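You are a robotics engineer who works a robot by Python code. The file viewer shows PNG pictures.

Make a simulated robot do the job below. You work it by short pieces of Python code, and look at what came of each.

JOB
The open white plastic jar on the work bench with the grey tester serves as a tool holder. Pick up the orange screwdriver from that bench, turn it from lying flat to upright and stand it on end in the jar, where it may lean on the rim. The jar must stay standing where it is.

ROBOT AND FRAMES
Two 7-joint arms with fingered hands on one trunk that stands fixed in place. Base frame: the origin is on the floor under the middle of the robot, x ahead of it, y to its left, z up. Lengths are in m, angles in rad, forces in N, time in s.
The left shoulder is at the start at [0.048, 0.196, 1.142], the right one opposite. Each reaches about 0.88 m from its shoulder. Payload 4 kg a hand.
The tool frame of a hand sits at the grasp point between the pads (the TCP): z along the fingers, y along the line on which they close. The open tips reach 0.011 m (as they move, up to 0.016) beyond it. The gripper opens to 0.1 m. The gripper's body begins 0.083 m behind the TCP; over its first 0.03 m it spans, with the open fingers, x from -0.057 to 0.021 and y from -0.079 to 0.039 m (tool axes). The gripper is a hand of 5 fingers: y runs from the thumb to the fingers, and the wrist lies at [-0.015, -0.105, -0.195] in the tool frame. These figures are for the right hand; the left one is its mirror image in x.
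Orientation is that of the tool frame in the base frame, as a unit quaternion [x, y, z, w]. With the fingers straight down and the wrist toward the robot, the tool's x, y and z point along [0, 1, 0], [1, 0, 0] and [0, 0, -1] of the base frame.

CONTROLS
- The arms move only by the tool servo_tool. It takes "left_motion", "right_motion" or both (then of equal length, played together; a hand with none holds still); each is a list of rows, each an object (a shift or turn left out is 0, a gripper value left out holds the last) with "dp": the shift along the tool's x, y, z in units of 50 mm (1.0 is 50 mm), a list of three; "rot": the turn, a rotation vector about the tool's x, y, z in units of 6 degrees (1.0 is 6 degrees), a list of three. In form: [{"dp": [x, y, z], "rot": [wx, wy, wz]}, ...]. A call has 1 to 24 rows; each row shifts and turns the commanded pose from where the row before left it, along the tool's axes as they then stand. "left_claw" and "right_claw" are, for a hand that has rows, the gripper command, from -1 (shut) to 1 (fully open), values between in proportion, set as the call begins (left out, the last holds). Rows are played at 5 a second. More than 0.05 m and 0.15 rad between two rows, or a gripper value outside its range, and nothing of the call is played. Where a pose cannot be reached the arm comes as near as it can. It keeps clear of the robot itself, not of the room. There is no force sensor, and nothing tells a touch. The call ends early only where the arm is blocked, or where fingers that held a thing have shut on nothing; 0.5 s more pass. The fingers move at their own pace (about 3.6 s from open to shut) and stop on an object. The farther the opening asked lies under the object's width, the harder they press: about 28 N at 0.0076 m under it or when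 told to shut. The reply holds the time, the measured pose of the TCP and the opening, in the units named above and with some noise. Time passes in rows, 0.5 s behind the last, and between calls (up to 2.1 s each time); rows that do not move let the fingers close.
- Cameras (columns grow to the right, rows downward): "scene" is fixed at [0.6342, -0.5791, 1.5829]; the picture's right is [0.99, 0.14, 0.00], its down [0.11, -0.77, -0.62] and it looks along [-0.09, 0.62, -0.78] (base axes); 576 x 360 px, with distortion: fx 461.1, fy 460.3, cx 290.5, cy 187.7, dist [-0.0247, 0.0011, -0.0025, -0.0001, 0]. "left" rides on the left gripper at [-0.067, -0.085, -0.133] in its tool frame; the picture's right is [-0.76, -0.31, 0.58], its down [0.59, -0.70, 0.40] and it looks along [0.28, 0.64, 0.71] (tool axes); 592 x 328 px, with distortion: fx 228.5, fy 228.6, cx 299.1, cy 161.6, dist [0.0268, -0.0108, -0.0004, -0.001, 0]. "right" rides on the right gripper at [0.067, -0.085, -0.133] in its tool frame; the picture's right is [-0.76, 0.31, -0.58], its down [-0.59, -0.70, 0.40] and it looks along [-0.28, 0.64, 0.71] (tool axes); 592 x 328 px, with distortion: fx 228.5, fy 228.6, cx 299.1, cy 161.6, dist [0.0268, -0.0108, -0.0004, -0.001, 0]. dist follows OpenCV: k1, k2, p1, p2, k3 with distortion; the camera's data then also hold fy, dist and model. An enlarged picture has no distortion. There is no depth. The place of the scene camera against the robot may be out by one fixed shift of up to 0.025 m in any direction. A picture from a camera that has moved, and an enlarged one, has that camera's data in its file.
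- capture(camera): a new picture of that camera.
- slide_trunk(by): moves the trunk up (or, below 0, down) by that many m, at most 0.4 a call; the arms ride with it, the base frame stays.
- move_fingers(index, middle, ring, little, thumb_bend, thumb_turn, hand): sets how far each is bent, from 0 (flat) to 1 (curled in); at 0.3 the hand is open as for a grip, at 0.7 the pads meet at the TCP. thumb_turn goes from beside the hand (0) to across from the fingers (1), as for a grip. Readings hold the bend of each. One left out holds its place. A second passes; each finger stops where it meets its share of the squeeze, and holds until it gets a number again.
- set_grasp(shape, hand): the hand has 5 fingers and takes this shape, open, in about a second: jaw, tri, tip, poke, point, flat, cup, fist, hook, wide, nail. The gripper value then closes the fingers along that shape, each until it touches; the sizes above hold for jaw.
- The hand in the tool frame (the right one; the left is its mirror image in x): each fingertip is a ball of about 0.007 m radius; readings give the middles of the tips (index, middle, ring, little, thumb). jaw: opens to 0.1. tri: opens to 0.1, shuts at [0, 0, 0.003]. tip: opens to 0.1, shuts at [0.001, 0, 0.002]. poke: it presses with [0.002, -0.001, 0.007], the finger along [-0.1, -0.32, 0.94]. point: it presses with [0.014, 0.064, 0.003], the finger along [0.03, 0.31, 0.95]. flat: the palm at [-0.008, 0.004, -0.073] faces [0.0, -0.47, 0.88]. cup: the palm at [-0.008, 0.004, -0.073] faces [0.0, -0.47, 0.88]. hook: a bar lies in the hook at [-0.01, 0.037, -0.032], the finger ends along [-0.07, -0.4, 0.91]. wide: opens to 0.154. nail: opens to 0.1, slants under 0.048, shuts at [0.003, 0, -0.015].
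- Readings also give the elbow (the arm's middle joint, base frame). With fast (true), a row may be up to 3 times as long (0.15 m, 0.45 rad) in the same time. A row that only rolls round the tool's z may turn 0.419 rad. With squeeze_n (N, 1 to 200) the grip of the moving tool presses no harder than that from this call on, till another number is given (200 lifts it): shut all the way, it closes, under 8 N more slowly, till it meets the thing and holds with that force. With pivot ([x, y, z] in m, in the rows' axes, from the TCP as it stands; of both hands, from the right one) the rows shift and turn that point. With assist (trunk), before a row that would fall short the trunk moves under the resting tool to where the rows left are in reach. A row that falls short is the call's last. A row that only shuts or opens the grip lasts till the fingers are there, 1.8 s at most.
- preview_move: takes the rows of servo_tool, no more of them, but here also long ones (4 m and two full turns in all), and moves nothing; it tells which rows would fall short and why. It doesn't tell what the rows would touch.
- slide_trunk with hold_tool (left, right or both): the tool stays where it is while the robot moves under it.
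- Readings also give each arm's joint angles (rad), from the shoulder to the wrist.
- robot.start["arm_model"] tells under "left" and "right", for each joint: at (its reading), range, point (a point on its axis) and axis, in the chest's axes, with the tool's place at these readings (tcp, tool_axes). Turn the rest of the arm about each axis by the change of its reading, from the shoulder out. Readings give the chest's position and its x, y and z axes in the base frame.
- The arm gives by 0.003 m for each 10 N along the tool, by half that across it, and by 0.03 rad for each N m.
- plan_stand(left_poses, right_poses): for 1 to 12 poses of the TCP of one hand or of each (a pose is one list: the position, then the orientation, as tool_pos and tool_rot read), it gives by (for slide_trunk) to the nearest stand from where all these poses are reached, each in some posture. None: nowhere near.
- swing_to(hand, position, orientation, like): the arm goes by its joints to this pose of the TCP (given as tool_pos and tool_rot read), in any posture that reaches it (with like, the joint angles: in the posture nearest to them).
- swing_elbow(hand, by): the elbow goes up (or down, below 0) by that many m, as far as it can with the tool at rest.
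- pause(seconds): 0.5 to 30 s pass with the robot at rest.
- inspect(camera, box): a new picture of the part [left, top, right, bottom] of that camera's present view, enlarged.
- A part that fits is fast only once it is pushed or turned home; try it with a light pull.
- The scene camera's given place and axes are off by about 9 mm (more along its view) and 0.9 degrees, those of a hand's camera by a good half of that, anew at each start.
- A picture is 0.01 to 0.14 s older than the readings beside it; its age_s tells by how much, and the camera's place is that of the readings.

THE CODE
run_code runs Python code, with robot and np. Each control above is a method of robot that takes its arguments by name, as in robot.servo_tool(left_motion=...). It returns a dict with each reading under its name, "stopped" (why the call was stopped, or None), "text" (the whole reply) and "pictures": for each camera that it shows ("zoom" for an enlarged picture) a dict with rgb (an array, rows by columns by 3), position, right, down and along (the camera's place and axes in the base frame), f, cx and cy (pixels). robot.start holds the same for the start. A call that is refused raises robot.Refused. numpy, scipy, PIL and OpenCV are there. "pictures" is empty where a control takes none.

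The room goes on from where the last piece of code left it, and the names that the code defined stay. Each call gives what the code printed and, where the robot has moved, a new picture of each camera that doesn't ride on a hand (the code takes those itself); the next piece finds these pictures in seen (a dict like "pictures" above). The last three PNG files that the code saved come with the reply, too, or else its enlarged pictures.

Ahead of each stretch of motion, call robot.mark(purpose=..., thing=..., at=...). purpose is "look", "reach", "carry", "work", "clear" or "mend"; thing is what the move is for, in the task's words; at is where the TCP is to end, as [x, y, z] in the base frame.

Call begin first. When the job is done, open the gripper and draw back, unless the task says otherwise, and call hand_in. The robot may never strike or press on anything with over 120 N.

Request:
begin()

```text
The code runs in /workdir/runs/start0.
t: 0.0
left_tool_pos: [0.5409, 0.09, 1.1175]
left_tool_rot: [0.707, 0.707, 0.0, 0.0]
left_gripper_width: 0.0996
left_shape: jaw
left_bend: [0.3, 0.3, 0.3, 0.3, 0.3, 0.98]
left_fingertips: [[-0.0059, 0.0545, -0.0004], [0.0112, 0.0564, 0.0037], [0.0284, 0.0577, -0.0008], [0.0431, 0.0539, -0.021], [0.0004, -0.0582, 0.0027]]
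left_joint angles: [1.487, 0.485, -0.805, 1.904, 0.934, -2.011, 0.986]
left_elbow: [0.3613, 0.3363, 1.1062]
right_tool_pos: [0.5086, -0.4007, 1.1678]
right_tool_rot: [0.707, 0.707, 0.0, 0.0]
right_gripper_width: 0.1003
right_shape: jaw
right_bend: [0.3, 0.3, 0.3, 0.3, 0.3, 0.98]
right_fingertips: [[0.0057, 0.0547, -0.0005], [-0.0109, 0.058, 0.0041], [-0.0272, 0.0569, 0.0003], [-0.0432, 0.0531, -0.0205], [-0.0001, -0.0584, 0.003]]
right_joint angles: [1.333, 1.066, -0.368, 1.742, 1.192, -1.902, 0.346]
right_elbow: [0.2234, -0.4933, 1.1122]
trunk travel left (down, up): [-0.34, 0.406]
chest position: [0.0276, -0.0004, 1.1439]
chest axes: [[0.9957, -0.0002, -0.093], [0.0002, 1.0, 0.0001], [0.093, -0.0001, 0.9957]]
at 0 s; pictures: scene
```

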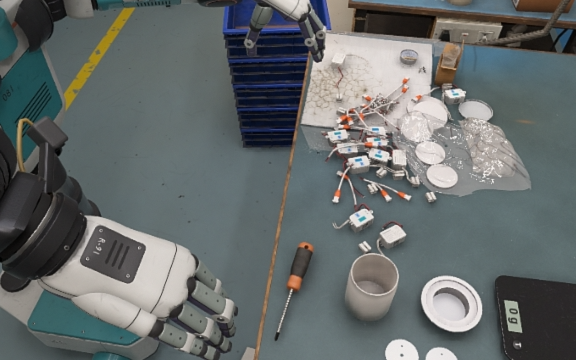

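```python
from PIL import Image
import json
print({k:v for k,v in robot.start.items() if k not in('pictures','text')})
def save(p,name,scale=1):
    im=Image.fromarray(np.asarray(p['rgb']).astype(np.uint8))
    if scale!=1: im=im.resize((im.width*scale,im.height*scale),Image.LANCZOS)
    im.save(name)
P={}
for c in ['scene','left','right']:
    r=robot.capture(camera=c)
    p=r['pictures'][c]; P[c]=p
    print(c,{k:v for k,v in p.items() if k!='rgb'})
    save(p,c+'.png',2)
```

```text
{'stopped': None, 't': 0.0, 'left_tool_pos': [0.5409, 0.09, 1.1175], 'left_tool_rot': [0.707, 0.707, 0.0, 0.0], 'left_gripper_width': 0.0996, 'left_shape': 'jaw', 'left_bend': [0.3, 0.3, 0.3, 0.3, 0.3, 0.98], 'left_fingertips': [[-0.0059, 0.0545, -0.0004], [0.0112, 0.0564, 0.0037], [0.0284, 0.0577, -0.0008], [0.0431, 0.0539, -0.021], [0.0004, -0.0582, 0.0027]], 'left_joint angles': [1.487, 0.485, -0.805, 1.904, 0.934, -2.011, 0.986], 'left_elbow': [0.3613, 0.3363, 1.1062], 'right_tool_pos': [0.5086, -0.4007, 1.1678], 'right_tool_rot': [0.707, 0.707, 0.0, 0.0], 'right_gripper_width': 0.1003, 'right_shape': 'jaw', 'right_bend': [0.3, 0.3, 0.3, 0.3, 0.3, 0.98], 'right_fingertips': [[0.0057, 0.0547, -0.0005], [-0.0109, 0.058, 0.0041], [-0.0272, 0.0569, 0.0003], [-0.0432, 0.0531, -0.0205], [-0.0001, -0.0584, 0.003]], 'right_joint angles': [1.333, 1.066, -0.368, 1.742, 1.192, -1.902, 0.346], 'right_elbow': [0.2234, -0.4933, 1.1122], 'trunk travel left (down, up)': [-0.34, 0.406], 'chest position': [0.0276, -0.0004, 1.1439], 'chest axes': [[0.9957, -0.0002, -0.093], [0.0002, 1.0, 0.0001], [0.093, -0.0001, 0.9957]], 'arm_model': {'left': {'at': [1.48754, 0.48607, -0.80477, 1.90415, 0.93462, -2.0101, 0.98663], 'range': [[-1.15192, 2.96706], [-0.40143, 2.56563], [-2.56563, 2.56563], [0.03491, 2.51327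], [-2.86234, 2.86234], [-2.00713, 2.00713], [-3.00197, 3.00197]], 'point': [[0.0195, 0.1253, 0.0003], [0.0195, 0.1963, 0.0002], [0.1102, 0.2444, -0.0073], [0.3338, 0.3372, -0.0047], [0.3715, 0.2678, 0.0658], [0.3893, 0.1052, 0.2059], [0.4264, 0.1052, 0.1653]], 'axis': [[0.0, -1.0, 0.0001], [0.0827, 0.0001, 0.9966], [-0.8812, -0.4671, 0.0731], [0.2632, -0.6131, -0.7449], [-0.0829, 0.7549, -0.6506], [-0.6167, -0.5517, -0.5615], [-0.6732, 0.0, 0.7394]], 'slides': [False, False, False, False, False, False, False], 'tcp': [0.5122, 0.0902, 0.0216], 'tool_axes': [[-0.0001, 1.0, -0.0001], [0.9957, 0.0001, 0.0927], [0.0927, -0.0001, -0.9957]]}, 'right': {'at': [1.33273, 1.0664, -0.36809, 1.74166, 1.19154, -1.90276, 0.3454], 'range': [[-1.15192, 2.96706], [-0.40143, 2.56563], [-2.56563, 2.56563], [0.03491, 2.51327], [-2.86234, 2.86234], [-2.00713, 2.00713], [-3.00197, 3.00197]], 'point': [[0.0195, -0.1251, 0.0003], [0.0195, -0.1961, 0.0003], [0.0678, -0.2862, -0.0114], [0.1967, -0.4913, -0.0134], [0.2579, -0.4841, 0.0726], [0.3523, -0.4151, 0.2536], [0.3893, -0.4151, 0.2129]], 'axis': [[0.0, -1.0, 0.0001], [-0.2354, -0.0001, -0.9719], [0.4697, -0.8755, -0.1137], [-0.7092, -0.4509, 0.542], [0.4382, 0.3203, 0.8398], [0.2506, -0.9408, 0.2281], [0.6733, 0.0001, -0.7394]], 'slides': [False, False, False, False, False, False, False], 'tcp': [0.4751, -0.4001, 0.0692], 'tool_axes': [[-0.0003, 1.0, -0.0002], [0.9957, 0.0003, 0.0928], [0.0928, -0.0002, -0.9957]]}}}
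scene {'position': array([ 0.6342, -0.5791,  1.5829]), 'right': array([0.9896, 0.1439, 0.    ]), 'down': array([ 0.1124, -0.7729, -0.6245]), 'along': array([-0.0899,  0.618 , -0.781 ]), 'f': 461.1, 'cx': 290.5, 'cy': 187.7, 'fy': 460.3, 'dist': array([-0.0247,  0.0011, -0.0025, -0.0001,  0.    ]), 'model': 'radial', 'age_s': 0.1}
left {'position': array([0.4555, 0.0225, 1.249 ]), 'right': array([-0.3067, -0.7574, -0.5765]), 'down': array([-0.7035,  0.5883, -0.3987]), 'along': array([ 0.6412,  0.2833, -0.7132]), 'f': 228.5, 'cx': 299.1, 'cy': 161.6, 'fy': 228.6, 'dist': array([ 0.0268, -0.0108, -0.0004, -0.001 ,  0.    ]), 'model': 'radial', 'age_s': 0.054}
right {'position': array([ 0.4221, -0.3349,  1.3008]), 'right': array([ 0.3066, -0.7574,  0.5766]), 'down': array([-0.7024, -0.5888, -0.4   ]), 'along': array([ 0.6424, -0.2824, -0.7125]), 'f': 228.5, 'cx': 299.1, 'cy': 161.6, 'fy': 228.6, 'dist': array([ 0.0268, -0.0108, -0.0004, -0.001 ,  0.    ]), 'model': 'radial', 'age_s': 0.022}
at 0 s; pictures: scene.png, left.png, right.png
```

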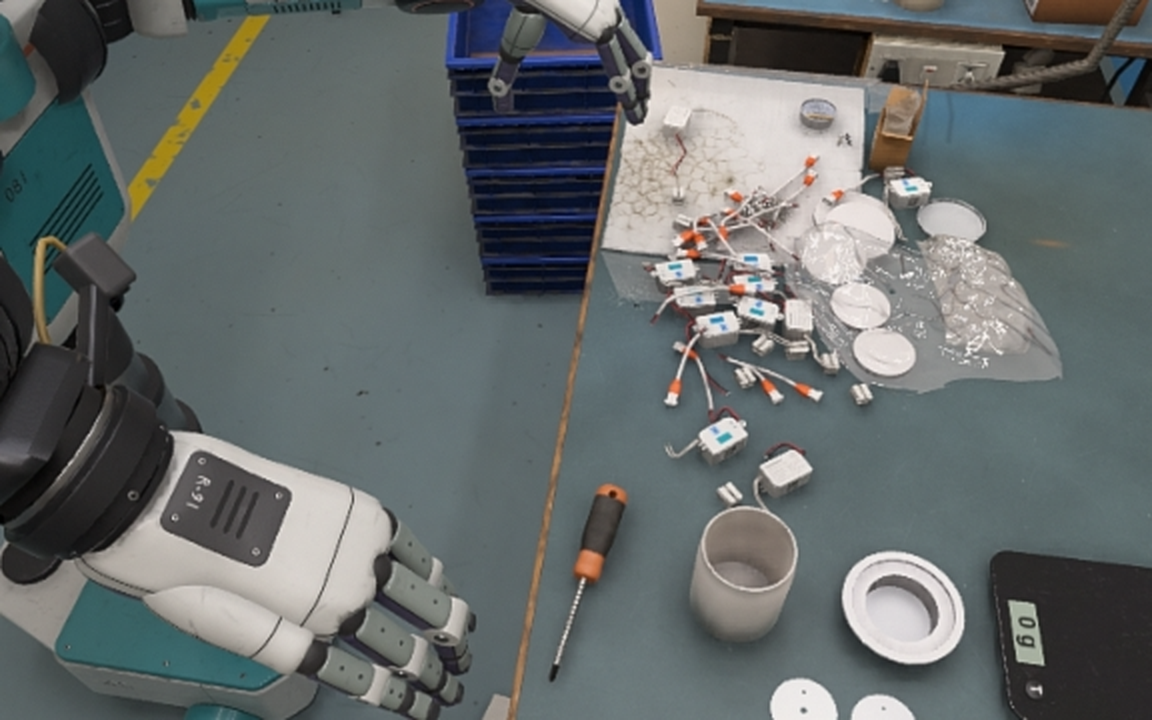

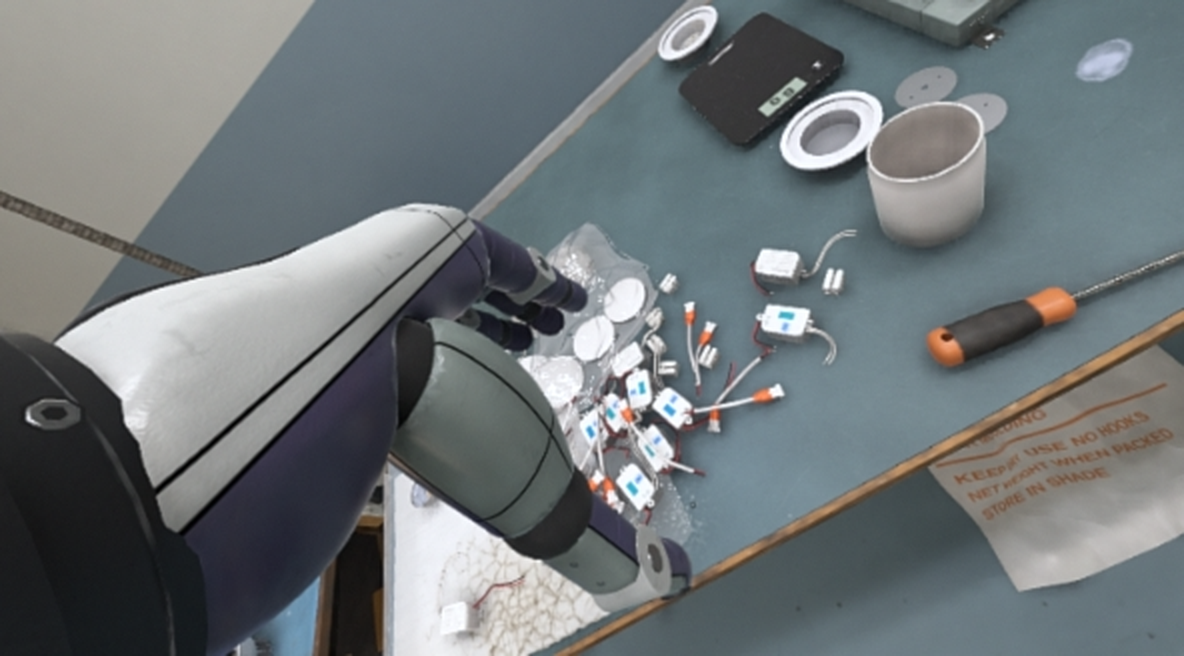

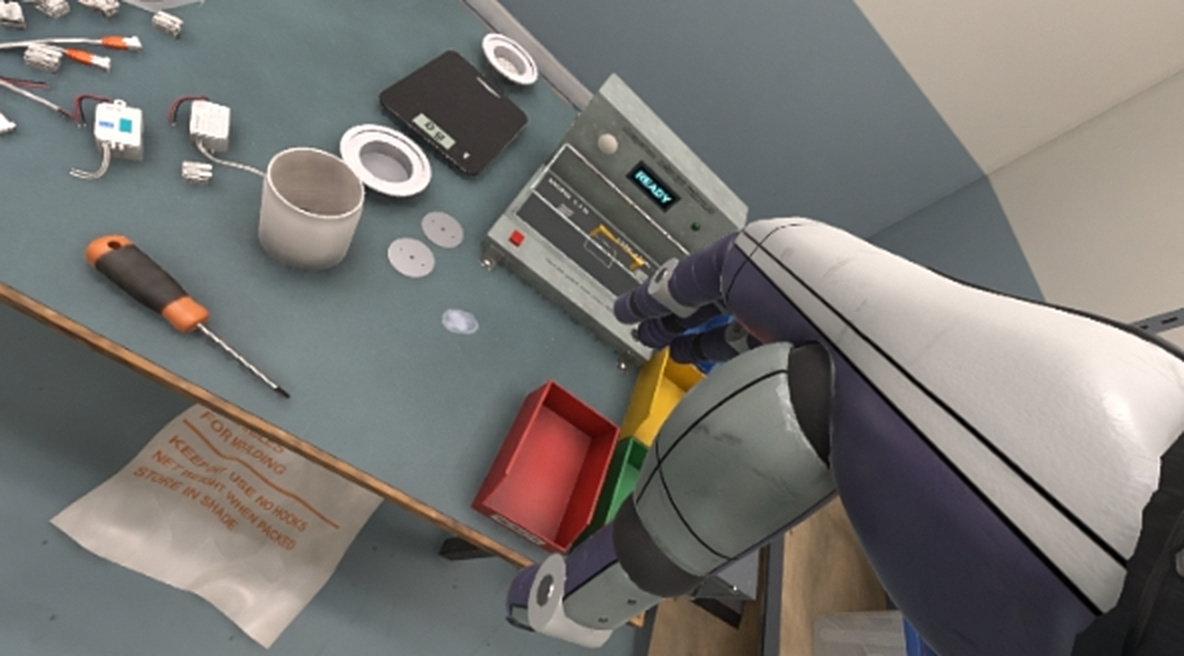

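```python
Z={}
def zoom(cam,box,name):
    r=robot.inspect(camera=cam,box=box)
    p=r['pictures']['zoom']; Z[name]=p
    print(name,p['rgb'].shape,{k:v for k,v in p.items() if k!='rgb'})
    save(p,name+'.png')
    return p
zoom('scene',[255,230,415,350],'zs')
zoom('left',[420,35,592,195],'zl')
zoom('right',[30,60,200,210],'zr')
```

```text
zs (358, 576, 3) {'position': array([ 0.6342, -0.5791,  1.5829]), 'right': array([0.9896, 0.1439, 0.    ]), 'down': array([ 0.1124, -0.7729, -0.6245]), 'along': array([-0.0899,  0.618 , -0.781 ]), 'f': 1360.6, 'cx': 155.5, 'cy': -125.3, 'age_s': 0.1}
zl (328, 592, 3) {'position': array([0.4555, 0.0225, 1.249 ]), 'right': array([-0.3067, -0.7574, -0.5765]), 'down': array([-0.7035,  0.5883, -0.3987]), 'along': array([ 0.6412,  0.2833, -0.7132]), 'f': 473.6, 'cx': -34.8, 'cy': 259.3, 'age_s': 0.054}
zr (328, 592, 3) {'position': array([ 0.4221, -0.3349,  1.3008]), 'right': array([ 0.3066, -0.7574,  0.5766]), 'down': array([-0.7024, -0.5888, -0.4   ]), 'along': array([ 0.6424, -0.2824, -0.7125]), 'f': 504.5, 'cx': 667.5, 'cy': 222.0, 'age_s': 0.022}
at 0 s; pictures: zs.png, zl.png, zr.png
```

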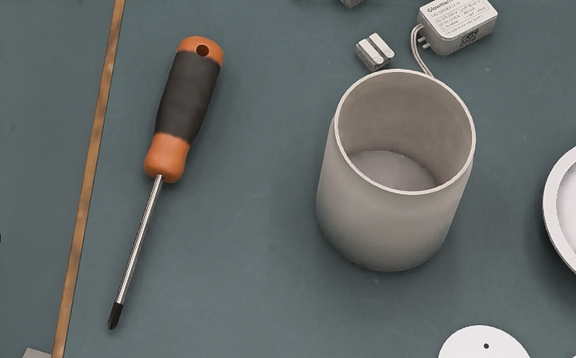

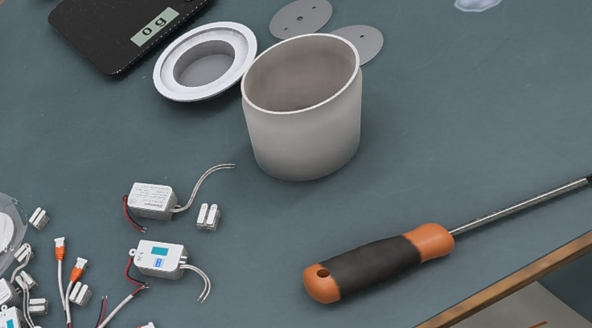

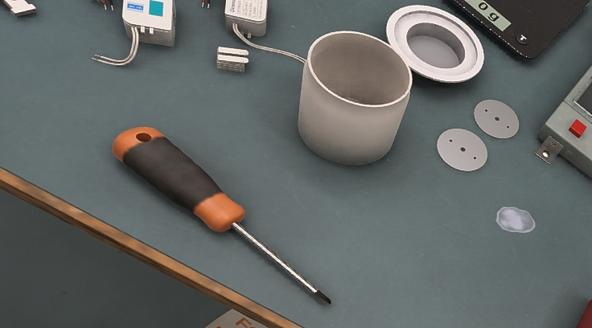

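```python
def ray(p,u,v):
    d=np.array(p['along'])+np.array(p['right'])*(u-p['cx'])/p['f']+np.array(p['down'])*(v-p['cy'])/p.get('fy',p['f'])
    return np.array(p['position']),d/np.linalg.norm(d)
def tri(obs):
    A=np.zeros((3,3));b=np.zeros(3);R=[]
    for p,u,v in obs:
        o,d=ray(p,u,v);M=np.eye(3)-np.outer(d,d);A+=M;b+=M@o;R.append((o,M))
    x=np.linalg.solve(A,b)
    return x,[round(float(np.linalg.norm(M@(x-o))),4) for o,M in R]
def proj(p,x):
    d=np.array(x)-np.array(p['position'])
    z=d@np.array(p['along'])
    return np.array([p['cx']+p['f']*(d@np.array(p['right']))/z,p['cy']+p.get('fy',p['f'])*(d@np.array(p['down']))/z])
def onz(p,u,v,z):
    o,d=ray(p,u,v);return o+d*(z-o[2])/d[2]
zs,zl,zr=Z['zs'],Z['zl'],Z['zr']
F={'hole':[(zs,202.5,50),(zl,323,272.5),(zr,144,137)],
'neck':[(zs,160,177),(zl,452,233),(zr,234,225)],
'blackstart':[(zs,118,304),(zl,586,181),(zr,317,292)],
'tip':[(zs,111,329),(zr,330,303)],
'rim':[(zs,405,131),(zl,301,73),(zr,359,68)],
'disc':[(zs,486,346),(zr,462,149.5)],
'disc2':[(zl,300,18),(zr,496,118)],
'conn':[(zs,374,48),(zl,208,214),(zr,232,57)],
}
for k,o in F.items():
    x,e=tri(o);print(k,x.round(4),e)
    if len(o)==3:
        print('    lr',tri(o[1:])[0].round(4),'sr',tri([o[0],o[2]])[0].round(4),'sl',tri(o[:2])[0].round(4))
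zoom('scene',[262,235,322,295],'zs2')
zoom('scene',[335,245,415,325],'zs3')
zoom('right',[35,110,115,175],'zr2')
```

```text
hole [ 0.6035 -0.0888  0.7873] [0.0096, 0.0075, 0.0026]
    lr [ 0.6078 -0.0857  0.7874] sr [ 0.5979 -0.098   0.8006] sl [ 0.6035 -0.0896  0.7847]
neck [ 0.5862 -0.1772  0.7675] [0.0085, 0.0064, 0.0031]
    lr [ 0.5894 -0.1745  0.7691] sr [ 0.5821 -0.1814  0.7752] sl [ 0.5861 -0.1788  0.7651]
blackstart [ 0.5736 -0.262   0.7585] [0.0097, 0.0066, 0.0033]
    lr [ 0.5781 -0.2596  0.7579] sr [ 0.5693 -0.2662  0.7703] sl [ 0.5727 -0.2634  0.7562]
tip [ 0.5675 -0.2804  0.7662] [0.0062, 0.0062]
rim [ 0.7297 -0.1723  0.8641] [0.0084, 0.0048, 0.0042]
    lr [ 0.731  -0.169   0.8675] sr [ 0.7258 -0.1756  0.8679] sl [ 0.7302 -0.1743  0.8611]
disc [ 0.7867 -0.2689  0.7772] [0.001, 0.001]
disc2 [ 0.8715 -0.2715  0.7593] [0.0013, 0.0013]
conn [ 0.7194 -0.0599  0.7711] [0.0087, 0.0074, 0.0017]
    lr [ 0.7241 -0.0568  0.7701] sr [ 0.713  -0.0676  0.78  ] sl [ 0.7197 -0.0605  0.7695]
zs2 (358, 576, 3) {'position': array([ 0.6342, -0.5791,  1.5829]), 'right': array([0.9896, 0.1439, 0.    ]), 'down': array([ 0.1124, -0.7729, -0.6245]), 'along': array([-0.0899,  0.618 , -0.781 ]), 'f': 2736.4, 'cx': 279.1, 'cy': -281.8, 'age_s': 0.1}
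zs3 (358, 576, 3) {'position': array([ 0.6342, -0.5791,  1.5829]), 'right': array([0.9896, 0.1439, 0.    ]), 'down': array([ 0.1124, -0.7729, -0.6245]), 'along': array([-0.0899,  0.618 , -0.781 ]), 'f': 2040.8, 'cx': -87.8, 'cy': -254.6, 'age_s': 0.1}
zr2 (328, 592, 3) {'position': array([ 0.4221, -0.3349,  1.3008]), 'right': array([ 0.3066, -0.7574,  0.5766]), 'down': array([-0.7024, -0.5888, -0.4   ]), 'along': array([ 0.6424, -0.2824, -0.7125]), 'f': 1171.6, 'cx': 1424.3, 'cy': 260.3, 'age_s': 0.022}
at 0 s; pictures: zs2.png, zs3.png, zr2.png
```

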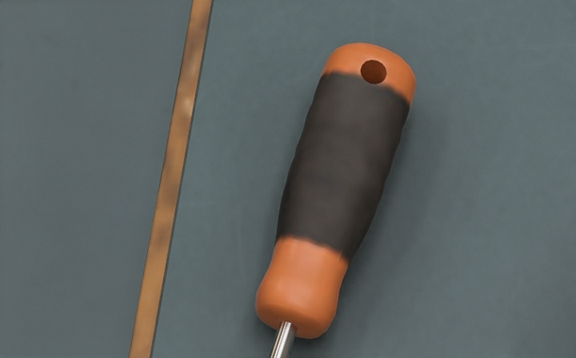

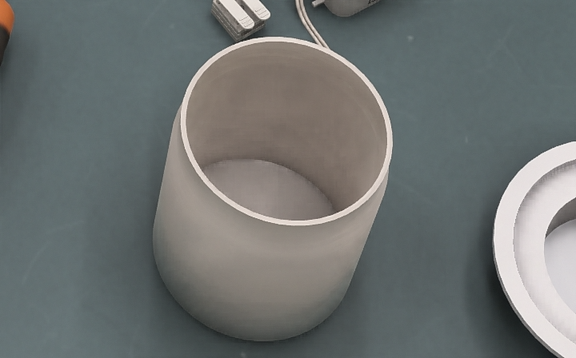

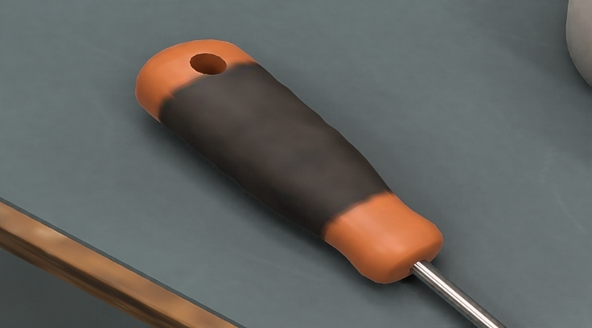

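```python
import cv2
from scipy.spatial.transform import Rotation as Rot
def mosaic(cam,region,k=4):
    # sharp undistorted picture of a region, put together from enlarged tiles
    W,H=(576,360) if cam=='scene' else (592,328)
    f0,cx0,cy0=(461.1,290.5,187.7) if cam=='scene' else (228.5,299.1,161.6)
    l,t,r,b=region; tw,th=W/k,H/k
    nx=max(1,int(np.ceil((r-l-tw)/(tw*0.9)))+1); ny=max(1,int(np.ceil((b-t-th)/(th*0.9)))+1)
    f=f0*k; cx=(cx0-l)*k; cy=(cy0-t)*k
    out=np.zeros((int((b-t)*k),int((r-l)*k),3),np.float32); wt=np.zeros(out.shape[:2],np.float32)
    poses=[]
    for x in np.linspace(l,r-tw,nx):
        for y in np.linspace(t,b-th,ny):
            p=robot.inspect(camera=cam,box=[int(round(x)),int(round(y)),int(round(x+tw)),int(round(y+th))])['pictures']['zoom']
            s=f/p['f']; M=np.array([[s,0,cx-s*p['cx']],[0,s,cy-s*p['cy']]])
            im=np.asarray(p['rgb']).astype(np.float32)
            w=np.zeros(im.shape[:2],np.uint8); w[1:-1,1:-1]=1; w=np.minimum(cv2.distanceTransform(w,cv2.DIST_L1,3),20)
            ww=cv2.warpAffine(w,M,out.shape[1::-1]); out+=cv2.warpAffine(im,M,out.shape[1::-1],flags=cv2.INTER_CUBIC,borderMode=cv2.BORDER_REPLICATE)*ww[...,None]; wt+=ww
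            poses.append(np.r_[p['position'],p['right'],p['down'],p['along']])
    poses=np.array(poses); m=poses.mean(0)
    print(cam,len(poses),'tiles; pose spread',poses.std(0).max())
    return dict(rgb=np.clip(out/np.maximum(wt,1e-6)[...,None],0,255).astype(np.uint8),position=m[:3],right=m[3:6],down=m[6:9],along=m[9:],f=f,cx=cx,cy=cy,cam=cam)
M={}
M['s0']=mosaic('scene',[240,170,576,360],4)
M['r0']=mosaic('right',[0,0,360,220],4)
M['l0']=mosaic('left',[260,0,592,230],4)
for k in M: save(M[k],k+'.png')
r=robot.capture(camera='right'); print({k:v for k,v in r.items() if k not in('pictures',)})
```

```text
scene 9 tiles; pose spread 2.220446049250313e-16
right 9 tiles; pose spread 1.1102230246251565e-16
left 12 tiles; pose spread 2.220446049250313e-16
{'stopped': None, 'text': 'taken', 'taken': ''}
at 0 s; pictures: s0.png, r0.png, l0.png
```

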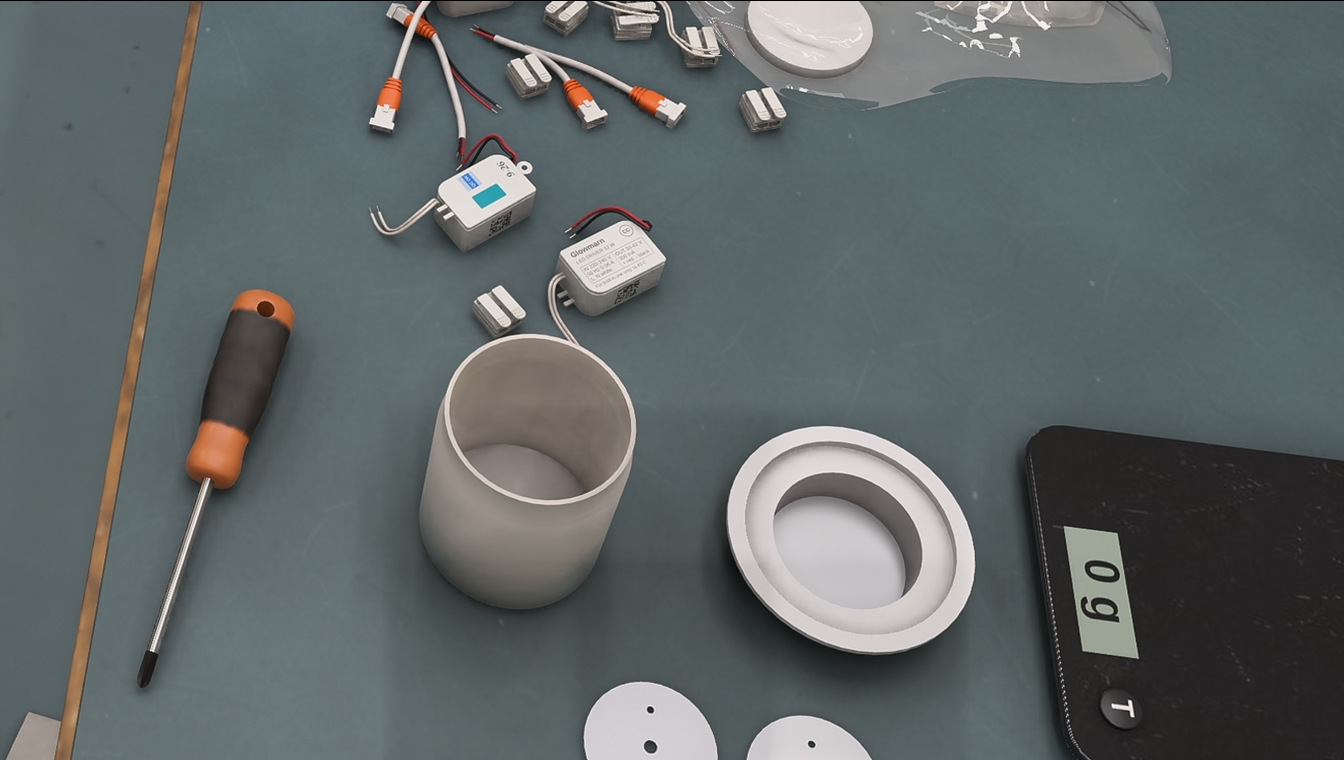

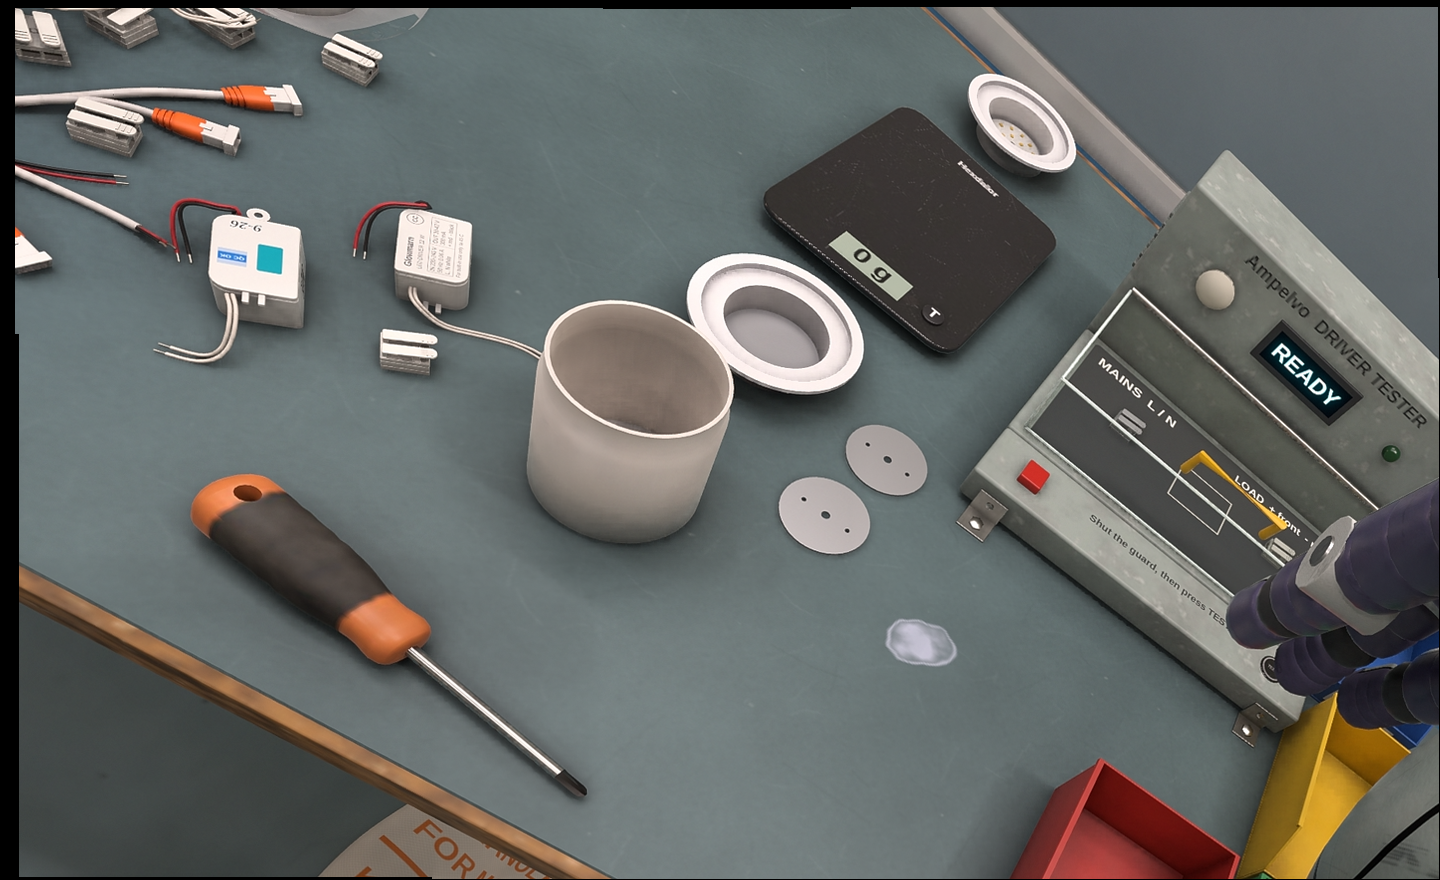

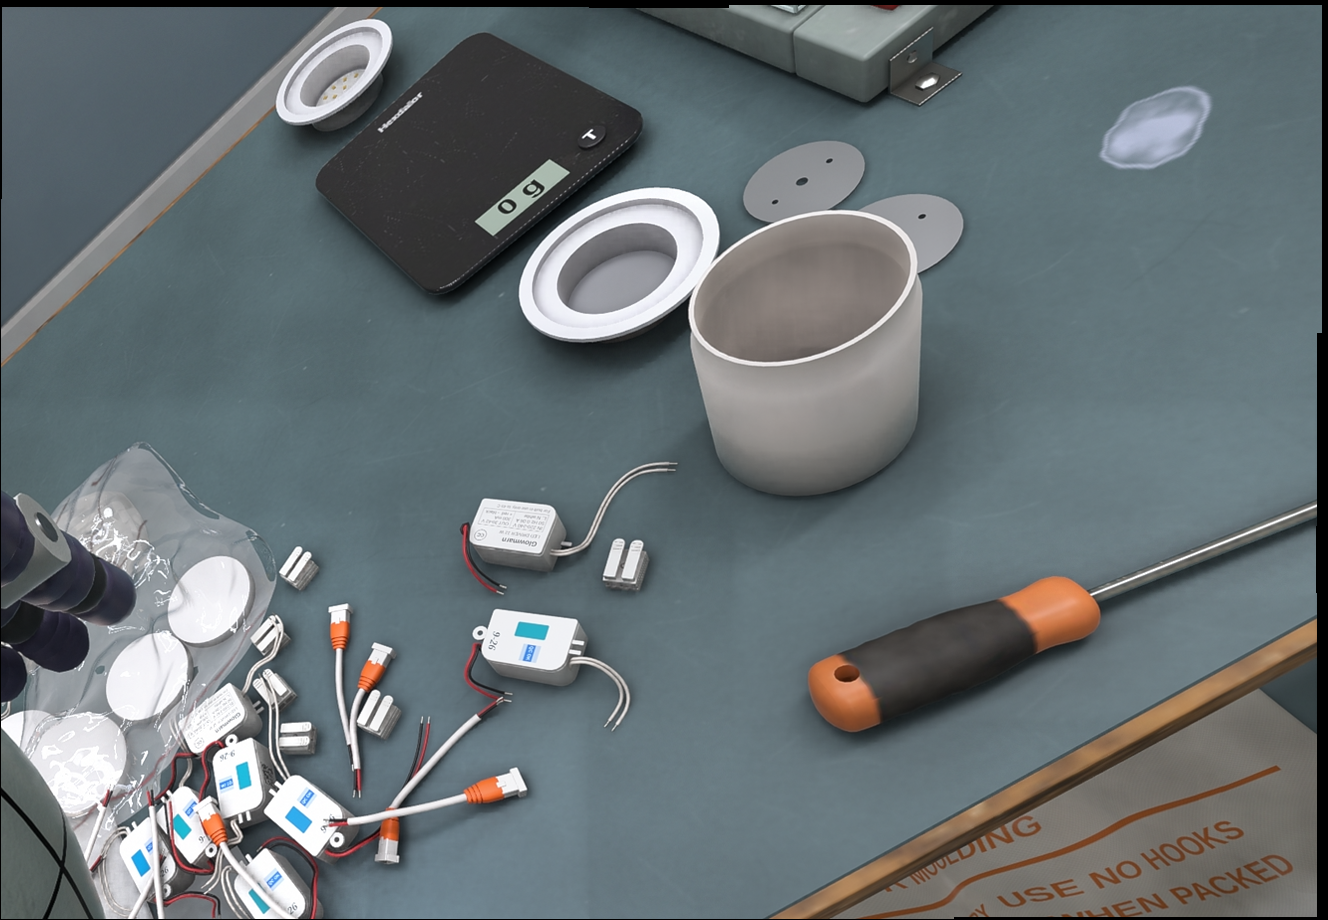

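```python
from scipy.optimize import least_squares
OB={
'hole':{'s0':(266,309),'r0':(248,493),'l0':(846.5,673)},
'teal':{'s0':(489,195.5),'r0':(269.5,259.5),'l0':(531,631)},
'eye':{'s0':(525,167),'r0':(258,214.5),'l0':(479.5,633)},
'cc':{'s0':(626,230.5),'r0':(415,218),'l0':(480.5,535)},
'd1a':{'s0':(650,709.5),'r0':(803.5,499)},
'd1c':{'s0':(650.5,746.5),'r0':(825.5,514.5)},
'd1b':{'r0':(847,530.5),'l0':(921.5,216)},
'd2a':{'s0':(811.5,744),'r0':(867.5,444.5),'l0':(774.5,201.5)},
'd2c':{'r0':(887,459.5),'l0':(802,181)},
'd2b':{'r0':(906.5,474),'l0':(829,160.5)},
'lcd1':{'s0':(1064,527),'r0':(829,243),'l0':(493,236)},
'lcd2':{'s0':(1117,533),'r0':(845,231),'l0':(475,222)},
'lcd3':{'s0':(1139,658),'r0':(913,287),'l0':(551,159)},
'lcd4':{'s0':(1083,651.5),'r0':(897,301),'l0':(569.5,172)},
'neck':{'s0':(209,480),'r0':(411,651),'l0':(1093,597)},
'tip':{'s0':(142,687),'r0':(586,795)},
'blk':{'s0':(151,653),'r0':(558,772)},
'bolt':{'r0':(989.5,505),'l0':(912,57)},
'blob':{'r0':(921,642),'l0':(1155,128)},
}
def corr(p,c):
    # c: shift and turn in the camera's own axes
    B=np.stack([p['right'],p['down'],p['along']],1); u,s,vt=np.linalg.svd(B);B=u@vt
    B2=B@Rot.from_rotvec(c[3:]).as_matrix()
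    q=dict(p);q['position']=np.array(p['position'])+B@c[:3];q['right'],q['down'],q['along']=B2.T
    return q
def BA(extra=None,verbose=True):
    names=list(OB);views=sorted({v for o in OB.values() for v in o}); cams=['scene','left','right']
    X0=np.array([tri([(M[v],*uv) for v,uv in OB[n].items()])[0] for n in names])
    def unpack(x):
        C={c:x[6*i:6*i+6] for i,c in enumerate(cams)}
        V={v:x[18+6*i:24+6*i] for i,v in enumerate(views)}
        X=dict(zip(names,x[18+6*len(views):].reshape(-1,3)))
        Q={v:corr(M[v],C[M[v]['cam']]+V[v]) for v in views}
        return C,V,X,Q
    def res(x):
        C,V,X,Q=unpack(x);r=[]
        for n in names:
            for v,uv in OB[n].items(): r+=list((proj(Q[v],X[n])-uv)/(3 if n in('neck','tip','blk','blob') else 1))
        r+=list(C['scene']/np.r_[[.012,.012,.015],[.011]*3])
        for c in('left','right'): r+=list(C[c]/np.r_[[.003,.003,.004],[.006]*3])
        for v in views: r+=list(V[v]/(np.r_[[.0005]*3,[.001]*3] if M[v]['cam']!='scene' else 1e-5))
        d=[X[k][2] for k in('d1a','d1b','d1c','d2a','d2b','d2c')]; r+=list((np.array(d)-np.mean(d))/.0003)
        if extra: r+=list(extra(C,V,X,Q))
        return np.array(r)
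    s=least_squares(res,np.r_[np.zeros(18+6*len(views)),X0.ravel()],x_scale=1e-3)
    C,V,X,Q=unpack(s.x); sd=np.sqrt(np.diag(np.linalg.inv(s.jac.T@s.jac)))[18+6*len(views):].reshape(-1,3)
    if verbose:
        print('cost',s.cost,{c:v.round(4) for c,v in C.items()})
        for n,e in zip(names,sd): print(n,X[n].round(4),e.round(4),{v:(proj(Q[v],X[n])-uv).round(1).tolist() for v,uv in OB[n].items()})
    return C,V,X,Q
C,V,X,Q=BA()
for v in('r0','l0'):
    h='right' if v=='r0' else 'left'
    R=Rot.from_quat(robot.start[h+'_tool_rot']).as_matrix();t=np.array(robot.start[h+'_tool_pos'])
    for f in robot.start[h+'_fingertips']: print(v,proj(M[v],t+R@f).round(0),proj(Q[v],t+R@f).round(0))
```

```text
cost 6.956801163663695 {'scene': array([ 0.0132, -0.0011,  0.0016,  0.0027,  0.0005,  0.0015]), 'left': array([ 0.0001,  0.001 , -0.0036, -0.0004,  0.0006, -0.0004]), 'right': array([-0.0001, -0.0003,  0.0027, -0.0014,  0.0035,  0.0019])}
hole [ 0.6089 -0.0876  0.7838] [0.004  0.0032 0.0074] {'s0': [0.1, -0.2], 'r0': [0.1, 0.0], 'l0': [0.1, 0.1]}
teal [0.7174 0.0031 0.7766] [0.0053 0.0039 0.008 ] {'s0': [0.1, 0.3], 'r0': [-0.1, -0.3], 'l0': [0.2, 0.1]}
eye [0.7357 0.0255 0.7755] [0.0055 0.0041 0.0081] {'s0': [-0.2, 0.1], 'r0': [0.0, -0.0], 'l0': [-0.2, -0.0]}
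cc [ 0.7894 -0.0093  0.7773] [0.0061 0.0039 0.008 ] {'s0': [0.1, -0.3], 'r0': [-0.1, 0.5], 'l0': [-0.2, -0.3]}
d1a [ 0.8038 -0.2538  0.7556] [0.0063 0.0035 0.0084] {'s0': [0.1, 0.1], 'r0': [-0.2, 0.1]}
d1c [ 0.804  -0.2704  0.7556] [0.0063 0.0035 0.0084] {'s0': [0.1, 0.0], 'r0': [-0.2, 0.2]}
d1b [ 0.8041 -0.287   0.7555] [0.0063 0.0036 0.0084] {'r0': [-0.2, -0.5], 'l0': [0.3, -0.1]}
d2a [ 0.8749 -0.2591  0.7556] [0.0072 0.0036 0.0084] {'s0': [0.4, -0.1], 'r0': [-0.2, -0.4], 'l0': [0.6, 0.3]}
d2c [ 0.8748 -0.2758  0.7556] [0.0073 0.0037 0.0084] {'r0': [0.3, -0.2], 'l0': [0.1, 0.3]}
d2b [ 0.8748 -0.2923  0.7556] [0.0073 0.0038 0.0084] {'r0': [0.2, -0.1], 'l0': [0.0, 0.2]}
lcd1 [ 0.9943 -0.1451  0.7719] [0.0089 0.0036 0.0084] {'s0': [0.4, -0.5], 'r0': [-0.4, 1.1], 'l0': [-0.0, -0.4]}
lcd2 [ 1.0182 -0.1448  0.7716] [0.0093 0.0037 0.0085] {'s0': [-0.3, -0.0], 'r0': [0.7, -0.1], 'l0': [-0.3, 0.3]}
lcd3 [ 1.0174 -0.2061  0.7725] [0.0093 0.0037 0.0085] {'s0': [-0.7, 0.7], 'r0': [0.2, -0.5], 'l0': [-1.0, -0.3]}
lcd4 [ 0.9938 -0.2058  0.7718] [0.0089 0.0036 0.0084] {'s0': [0.2, -0.1], 'r0': [0.1, -0.3], 'l0': [0.6, 0.3]}
neck [ 0.5908 -0.1764  0.7666] [0.0039 0.0031 0.0078] {'s0': [-3.4, 0.2], 'r0': [0.8, 0.1], 'l0': [-1.8, -0.9]}
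tip [ 0.576  -0.2771  0.7576] [0.0039 0.0036 0.009 ] {'s0': [-0.4, 0.4], 'r0': [-0.2, -0.6]}
blk [ 0.578  -0.2609  0.7588] [0.0039 0.0035 0.009 ] {'s0': [0.7, -0.8], 'r0': [0.3, 1.1]}
bolt [ 0.8873 -0.3515  0.7692] [0.0076 0.0042 0.0085] {'r0': [-0.3, 0.4], 'l0': [-0.3, -0.3]}
blob [ 0.7664 -0.3693  0.7537] [0.0063 0.0047 0.009 ] {'r0': [-0.0, 0.0], 'l0': [-0.0, -0.0]}
r0 [1253.  598.] [1250.  597.]
r0 [1297.  640.] [1295.  640.]
r0 [1357.  678.] [1356.  678.]
r0 [1472.  697.] [1473.  697.]
r0 [1060. 1149.] [1056. 1161.]
l0 [ 93. 601.] [ 93. 597.]
l0 [ 47. 648.] [ 48. 644.]
l0 [-21. 680.] [-19. 675.]
l0 [-131.  697.] [-127.  692.]
l0 [ 278. 1159.] [ 273. 1139.]
at 0 s; pictures: none, as the robot has not moved
```

```python
from scipy.ndimage import map_coordinates, gaussian_filter
from scipy.optimize import minimize
def projN(p,Xs):
    d=np.asarray(Xs)-np.array(p['position']);z=d@np.array(p['along'])
    return np.stack([p['cx']+p['f']*(d@np.array(p['right']))/z,p['cy']+p.get('fy',p['f'])*(d@np.array(p['down']))/z],-1)
th=np.linspace(0,2*np.pi,180,endpoint=False)
def circ(c,r): return np.array(c)+r*np.stack([np.cos(th),np.sin(th),0*th],1)
def fitrim(Q,views,x0):
    for sg in(5,2.5,1.2):
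        G={v:gaussian_filter(Q[v]['rgb'].mean(2),sg)-gaussian_filter(Q[v]['rgb'].mean(2),sg*2) for v in views}
        def f(x):
            return -sum(map_coordinates(G[v],projN(Q[v],circ(x[:3],x[3]))[:,::-1].T,order=1).mean() for v in views)
        x0=minimize(f,x0,method='Nelder-Mead',options=dict(xatol=1e-5,initial_simplex=np.vstack([x0,x0+0.0005*sg*np.eye(4)]))).x
    return x0
c0,_=tri([(Q['s0'],540,419),(Q['r0'],639,369),(Q['l0'],803,287)])
rim=fitrim(Q,['s0','r0','l0'],np.r_[c0,0.042]);print('rim',rim)
def profile(Q,X,v):
    p=Q[v];a=X['neck']-X['tip'];L=np.linalg.norm(a);a/=L
    im=p['rgb'].astype(float);red=im[...,0]-im[...,1]
    out=[]
    for s in np.arange(0.10,0.215,0.006):
        c=X['tip']+a*s;n=np.cross(a,c-p['position']);n/=np.linalg.norm(n)
        if n[0]<0:n=-n
        w=np.arange(-0.024,0.024,0.0002);uv=projN(p,c+w[:,None]*n)
        m=map_coordinates(red,uv[:,::-1].T,order=1)>-5
        if m.any(): out.append((round(s,3),round((w[m].max()-w[m].min())*1000,1),round((w[m].max()+w[m].min())*500,1)))
    print(v,'L',L,'axis',a.round(3),'n',n.round(2));print([tuple(map(float,o)) for o in out])
for v in Q: profile(Q,X,v)
def draw(p,curves,name,box=None):
    im=p['rgb'].copy()
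    for c in curves:
        uv=projN(p,c)
        cv2.polylines(im,[np.round(uv*16).astype(np.int32)],False,(0,255,0),1,cv2.LINE_AA,4)
    if box: im=im[box[1]:box[3],box[0]:box[2]]
    Image.fromarray(im).save(name)
cs=[circ(rim[:3],rim[3]),circ([rim[0],rim[1],0.7545],rim[3]),circ([rim[0],rim[1],0.7645],rim[3]+0.004)]
draw(Q['s0'],cs,'a.png',(380,300,700,640));draw(Q['r0'],cs,'b.png',(480,270,780,580))
```

```text
rim [ 0.73736249 -0.17212518  0.86215554  0.0404107 ]
l0 L 0.10222961738464251 axis [0.145 0.986 0.087] n [ 0.93 -0.17  0.33]
[(0.1, 4.8, -0.0), (0.106, 23.8, 0.1), (0.112, 29.0, -0.1), (0.118, 28.4, -0.2), (0.124, 27.2, -0.2), (0.13, 27.4, -0.3), (0.136, 28.6, -0.1), (0.142, 30.6, 0.1), (0.148, 32.4, -0.0), (0.154, 33.2, -0.0), (0.16, 33.6, -0.0), (0.166, 33.8, 0.1), (0.172, 33.6, 0.2), (0.178, 34.6, -0.1), (0.184, 33.6, -0.0), (0.19, 34.4, 0.2), (0.196, 35.6, 0.2), (0.202, 33.8, 0.1), (0.208, 20.8, -1.0)]
r0 L 0.10222961738464251 axis [0.145 0.986 0.087] n [ 0.95 -0.16  0.25]
[(0.1, 22.2, -0.1), (0.106, 29.4, -0.7), (0.112, 31.6, 0.4), (0.118, 32.0, -1.4), (0.124, 31.4, -1.7), (0.13, 31.8, -1.1), (0.136, 32.6, -0.9), (0.142, 36.4, -1.6), (0.148, 36.0, -0.8), (0.154, 39.4, -0.1), (0.16, 37.0, -1.1), (0.166, 37.0, -0.5), (0.172, 37.2, -1.0), (0.178, 37.6, -1.0), (0.184, 36.2, -0.3), (0.19, 38.2, -0.9), (0.196, 34.6, 0.7), (0.202, 30.0, 1.4), (0.208, 12.4, 1.2)]
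s0 L 0.10222961738464251 axis [0.145 0.986 0.087] n [ 0.98 -0.13 -0.13]
[(0.1, 19.0, 2.1), (0.106, 26.6, 1.3), (0.112, 28.2, 1.5), (0.118, 27.2, 1.6), (0.124, 27.0, 1.9), (0.13, 27.2, 1.8), (0.136, 29.4, 2.1), (0.142, 31.6, 2.2), (0.148, 32.8, 2.6), (0.154, 32.8, 2.2), (0.16, 32.2, 2.3), (0.166, 33.0, 2.5), (0.172, 33.6, 2.8), (0.178, 33.0, 2.5), (0.184, 32.8, 2.6), (0.19, 33.2, 2.8), (0.196, 33.4, 2.7), (0.202, 30.6, 2.7), (0.208, 16.2, 2.5)]
at 0 s; pictures: a.png, b.png
```

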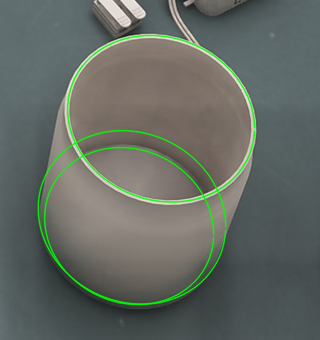

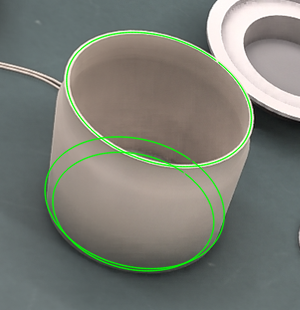

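```python
from scipy.spatial.transform import Slerp
def Rdown(yaw): return Rot.from_euler('z',yaw)*Rot.from_matrix(np.array([[0,1,0],[1,0,0],[0,0,-1.]]).T)
def Rside(a,pitch):
    h=np.array([np.cos(a),np.sin(a),0]);u=np.array([0,0,1.])
    z=h*np.cos(pitch)-u*np.sin(pitch);x=u*np.cos(pitch)+h*np.sin(pitch)
    return Rot.from_matrix(np.stack([x,np.cross(z,x),z],1))
def rows_of(start,poses):
    p,R=start;rows=[]
    for q,S in poses:
        rows.append({'dp':(R.inv().apply(np.array(q)-p)/0.05).tolist(),'rot':((R.inv()*S).as_rotvec()/np.radians(6)).tolist()})
        p,R=np.array(q),S
    return rows
cmd=(np.array(robot.start['right_tool_pos']),Rot.from_quat(robot.start['right_tool_rot']))
ax=np.array([0.150,0.985,0.075]);ax/=np.linalg.norm(ax)
g=X['tip']+ax*0.178;yaw=-np.arctan2(ax[0],ax[1]);print(g,yaw)
Rg=Rdown(yaw)
am=robot.start['arm_model']['right']
def FK(q,rd=robot.start):
    R=np.eye(3);t=np.zeros(3);pts=[]
    for i in range(7):
        p=np.array(am['point'][i]);pts.append(R@p+t)
        Ri=Rot.from_rotvec(np.array(am['axis'][i])*(q[i]-am['at'][i])).as_matrix()
        t=R@(p-Ri@p)+t;R=R@Ri
    A=np.array(rd['chest axes']).T;c=np.array(rd['chest position'])
    return A@(R@np.array(am['tcp'])+t)+c,Rot.from_matrix(A@R@np.array(am['tool_axes']).T),[A@p+c for p in pts]
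def IK(p,R,q0):
    lo,hi=np.array(am['range']).T
    def f(q):
        a,b,_=FK(q);return np.r_[(a-p)*100,(b.inv()*R).as_rotvec()*30,(q-q0)*0.2]
    s=least_squares(f,np.clip(q0,lo+1e-3,hi-1e-3),bounds=(lo,hi));return s.x,np.abs(s.fun[:6]).max()
qg,e=IK(g,Rg,np.array(am['at']));print('grasp',qg.round(2),e,FK(qg)[2][3].round(2))
for a in(20,35,50,65,80):
    A=np.radians(a);h=np.array([np.cos(A),np.sin(A),0]);Rf=Rside(A,np.radians(22))
    pf=np.array([rim[0],rim[1],0.757])-0.01*h+0.178*(h*np.sin(.314)+np.array([0,0,np.cos(.314)]))
    Ru=Rside(A,np.radians(8));pu=np.array([rim[0],rim[1],1.07])
    qu,e1=IK(pu,Ru,qg);qf,e2=IK(pf,Rf,qu)
    print(a,qu.round(2),round(e1,3),FK(qu)[2][3].round(2),qf.round(2),round(e2,3),FK(qf)[2][3].round(2),FK(qf)[2][5].round(2))
    r=robot.preview_move(right_motion=rows_of(cmd,[(g+[0,0,.1],Rg),(g,Rg),(g+[0,0,.1],Rg),(pu,Ru),(pf,Rf)]))
    print('   ',r['text'])
```

```text
[ 0.6027101  -0.10167273  0.77099062] -0.15112319451714484
grasp [ 0.82  0.44 -0.89  1.65  0.29 -1.43  0.98] 0.002125919775423811 [ 0.27 -0.32  0.92]
20 [ 0.77  0.17 -0.33  1.72 -0.45 -1.09  2.13] 0.003 [ 0.28 -0.25  0.9 ] [ 0.77  0.12 -0.4   1.37 -0.49 -0.99  2.16] 0.001 [ 0.28 -0.23  0.89] [ 0.57 -0.12  0.99]
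    every row is in reach
right fingertips at the last pose, as now bent (base frame): [[0.8, -0.207, 0.932], [0.798, -0.21, 0.915], [0.788, -0.213, 0.9], [0.763, -0.218, 0.894], [0.761, -0.101, 0.925]]
35 [ 0.72  0.16 -0.15  1.73 -0.05 -0.9   1.74] 0.002 [ 0.27 -0.25  0.89] [ 0.7   0.11 -0.23  1.43 -0.16 -0.79  1.72] 0.001 [ 0.27 -0.23  0.88] [ 0.56 -0.17  0.99]
    every row is in reach
right fingertips at the last pose, as now bent (base frame): [[0.807, -0.19, 0.932], [0.806, -0.193, 0.915], [0.797, -0.199, 0.9], [0.774, -0.21, 0.894], [0.742, -0.097, 0.925]]
50 [ 0.75  0.3  -0.14  1.66  0.45 -0.8   1.46] 0.001 [ 0.27 -0.29  0.9 ] [ 0.72  0.24 -0.26  1.41  0.32 -0.7   1.38] 0.001 [ 0.27 -0.27  0.89] [ 0.57 -0.21  0.99]
    every row is in reach
right fingertips at the last pose, as now bent (base frame): [[0.809, -0.171, 0.932], [0.809, -0.174, 0.915], [0.802, -0.182, 0.9], [0.783, -0.199, 0.894], [0.723, -0.098, 0.925]]
65 [ 0.83  0.38 -0.13  1.49  0.99 -0.8   1.05] 0.002 [ 0.28 -0.32  0.92] [ 0.77  0.32 -0.27  1.31  0.86 -0.7   0.92] 0.0 [ 0.28 -0.3   0.91] [ 0.58 -0.26  0.99]
    every row is in reach
right fingertips at the last pose, as now bent (base frame): [[0.806, -0.152, 0.932], [0.807, -0.155, 0.915], [0.803, -0.165, 0.9], [0.788, -0.186, 0.894], [0.704, -0.104, 0.925]]
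80 [ 0.95  0.3   0.03  1.22  1.29 -1.06  0.61] 0.002 [ 0.31 -0.3   0.95] [ 0.85  0.24 -0.09  1.12  1.17 -0.95  0.41] 0.0 [ 0.3  -0.28  0.92] [ 0.61 -0.29  0.99]
    every row is in reach
right fingertips at the last pose, as now bent (base frame): [[0.799, -0.135, 0.932], [0.8, -0.138, 0.915], [0.798, -0.148, 0.9], [0.79, -0.172, 0.894], [0.688, -0.115, 0.925]]
at 0 s; pictures: scene
```

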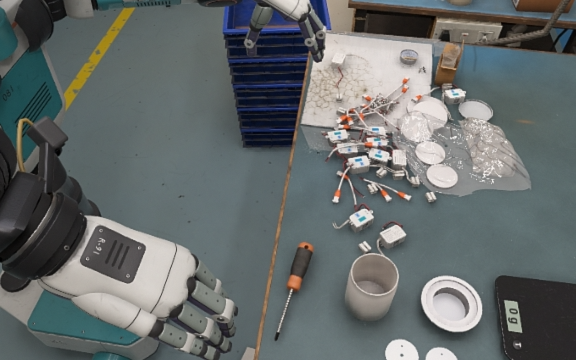

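```python
def show(r):
    print({k:r[k] for k in r if k in('stopped','t','chest position') or k.startswith('right_')})
def go(poses,**kw):
    global cmd,last
    r=robot.servo_tool(right_motion=rows_of(cmd,poses),**kw);last=r
    cmd=(np.array(poses[-1][0]),poses[-1][1]);show(r)
    print('off',(np.array(r['right_tool_pos'])-cmd[0]).round(4),(Rot.from_quat(r['right_tool_rot'])*cmd[1].inv()).as_rotvec().round(4))
    return r
def ease(n):
    v=np.minimum(1,np.minimum(np.arange(n)+.7,n-np.arange(n)-.3)/3);return np.cumsum(v)/v.sum()
def bez(P,t):
    P=[np.array(p,float) for p in P]
    while len(P)>1:P=[a+(b-a)*t for a,b in zip(P,P[1:])]
    return P[0]
def slerp(A,B,t): return A*Rot.from_rotvec((A.inv()*B).as_rotvec()*t)
pre=np.array([g[0],g[1],0.835])
robot.mark(purpose='reach',thing='orange screwdriver',at=[float(g[0]),float(g[1]),0.773])
r=robot.set_grasp(shape='tri',hand='right');show(r)
path=[(bez([cmd[0],pre+[0,0,0.11],pre],t),slerp(cmd[1],Rg,t)) for t in ease(16)]
print(max(np.linalg.norm(x['dp']) for x in rows_of(cmd,path)))
if max(np.linalg.norm(x['dp']) for x in rows_of(cmd,path))>0.98:
    path=[(bez([cmd[0],pre+[0,0,0.11],pre],t),slerp(cmd[1],Rg,t)) for t in ease(18)]
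r=go(path,right_claw=0.4)
print(r['text'])
M['r1']=mosaic('right',[0,0,400,328],3);save(M['r1'],'r1.png');rd1=r
```

```text
{'stopped': None, 't': 0.9, 'right_tool_pos': [0.5086, -0.4008, 1.1678], 'right_tool_rot': [0.707, 0.707, 0.0, 0.0], 'right_gripper_width': 0.1, 'right_shape': 'tri', 'right_bend': [0.31, 0.3, 0.91, 0.91, 0.29, 0.98], 'right_fingertips': [[0.0092, 0.0551, -0.0006], [-0.0084, 0.0561, 0.004], [-0.0243, -0.0154, -0.035], [-0.0351, -0.0141, -0.041], [-0.0001, -0.0584, 0.003]], 'right_joint angles': [1.333, 1.066, -0.368, 1.742, 1.192, -1.902, 0.346], 'right_elbow': [0.2234, -0.4933, 1.1122], 'chest position': [0.0276, -0.0004, 1.1439]}
0.991765851105536
{'stopped': None, 't': 5.6, 'right_tool_pos': [0.6022, -0.1005, 0.8362], 'right_tool_rot': [0.758, 0.653, 0.0, -0.001], 'right_gripper_width': 0.07, 'right_shape': 'tri', 'right_bend': [0.42, 0.42, 0.94, 0.96, 0.42, 0.99], 'right_fingertips': [[0.0083, 0.0427, 0.0039], [-0.0085, 0.042, 0.0035], [-0.024, -0.0163, -0.0416], [-0.0339, -0.0164, -0.0491], [0.0, -0.0434, 0.0027]], 'right_joint angles': [0.995, 0.513, -0.99, 1.744, 0.449, -1.538, 1.059], 'right_elbow': [0.2998, -0.3423, 0.9622], 'chest position': [0.0276, -0.0003, 1.1436]}
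off [-0.0005  0.0012  0.0012] [0.0015 0.0013 0.0026]
t: 5.6
left_tool_pos: [0.541, 0.0898, 1.1171]
left_tool_rot: [0.707, 0.707, -0.001, 0.0]
left_gripper_width: 0.0996
left_shape: jaw
left_bend: [0.3, 0.3, 0.3, 0.3, 0.3, 0.98]
left_fingertips: [[-0.0059, 0.0545, -0.0004], [0.0112, 0.0564, 0.0037], [0.0284, 0.0577, -0.0008], [0.0431, 0.0539, -0.021], [0.0004, -0.0582, 0.0027]]
left_joint angles: [1.487, 0.485, -0.805, 1.904, 0.934, -2.011, 0.986]
left_elbow: [0.3604, 0.338, 1.1058]
right_tool_pos: [0.6022, -0.1005, 0.8362]
right_tool_rot: [0.758, 0.653, 0.0, -0.001]
right_gripper_width: 0.07
right_shape: tri
right_bend: [0.42, 0.42, 0.94, 0.96, 0.42, 0.99]
right_fingertips: [[0.0083, 0.0427, 0.0039], [-0.0085, 0.042, 0.0035], [-0.024, -0.0163, -0.0416], [-0.0339, -0.0164, -0.0491], [0.0, -0.0434, 0.0027]]
right_joint angles: [0.995, 0.513, -0.99, 1.744, 0.449, -1.538, 1.059]
right_elbow: [0.2998, -0.3423, 0.9622]
right joints allow a turn about the tool's z of: [2.269, -2.618]
trunk travel left (down, up): [-0.34, 0.406]
chest position: [0.0276, -0.0003, 1.1436]
chest axes: [[0.9957, -0.0001, -0.0932], [0.0001, 1.0, 0.0], [0.0932, 0.0, 0.9957]]
right 12 tiles; pose spread 2.220446049250313e-16
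at 6 s; pictures: scene, r1.png
```

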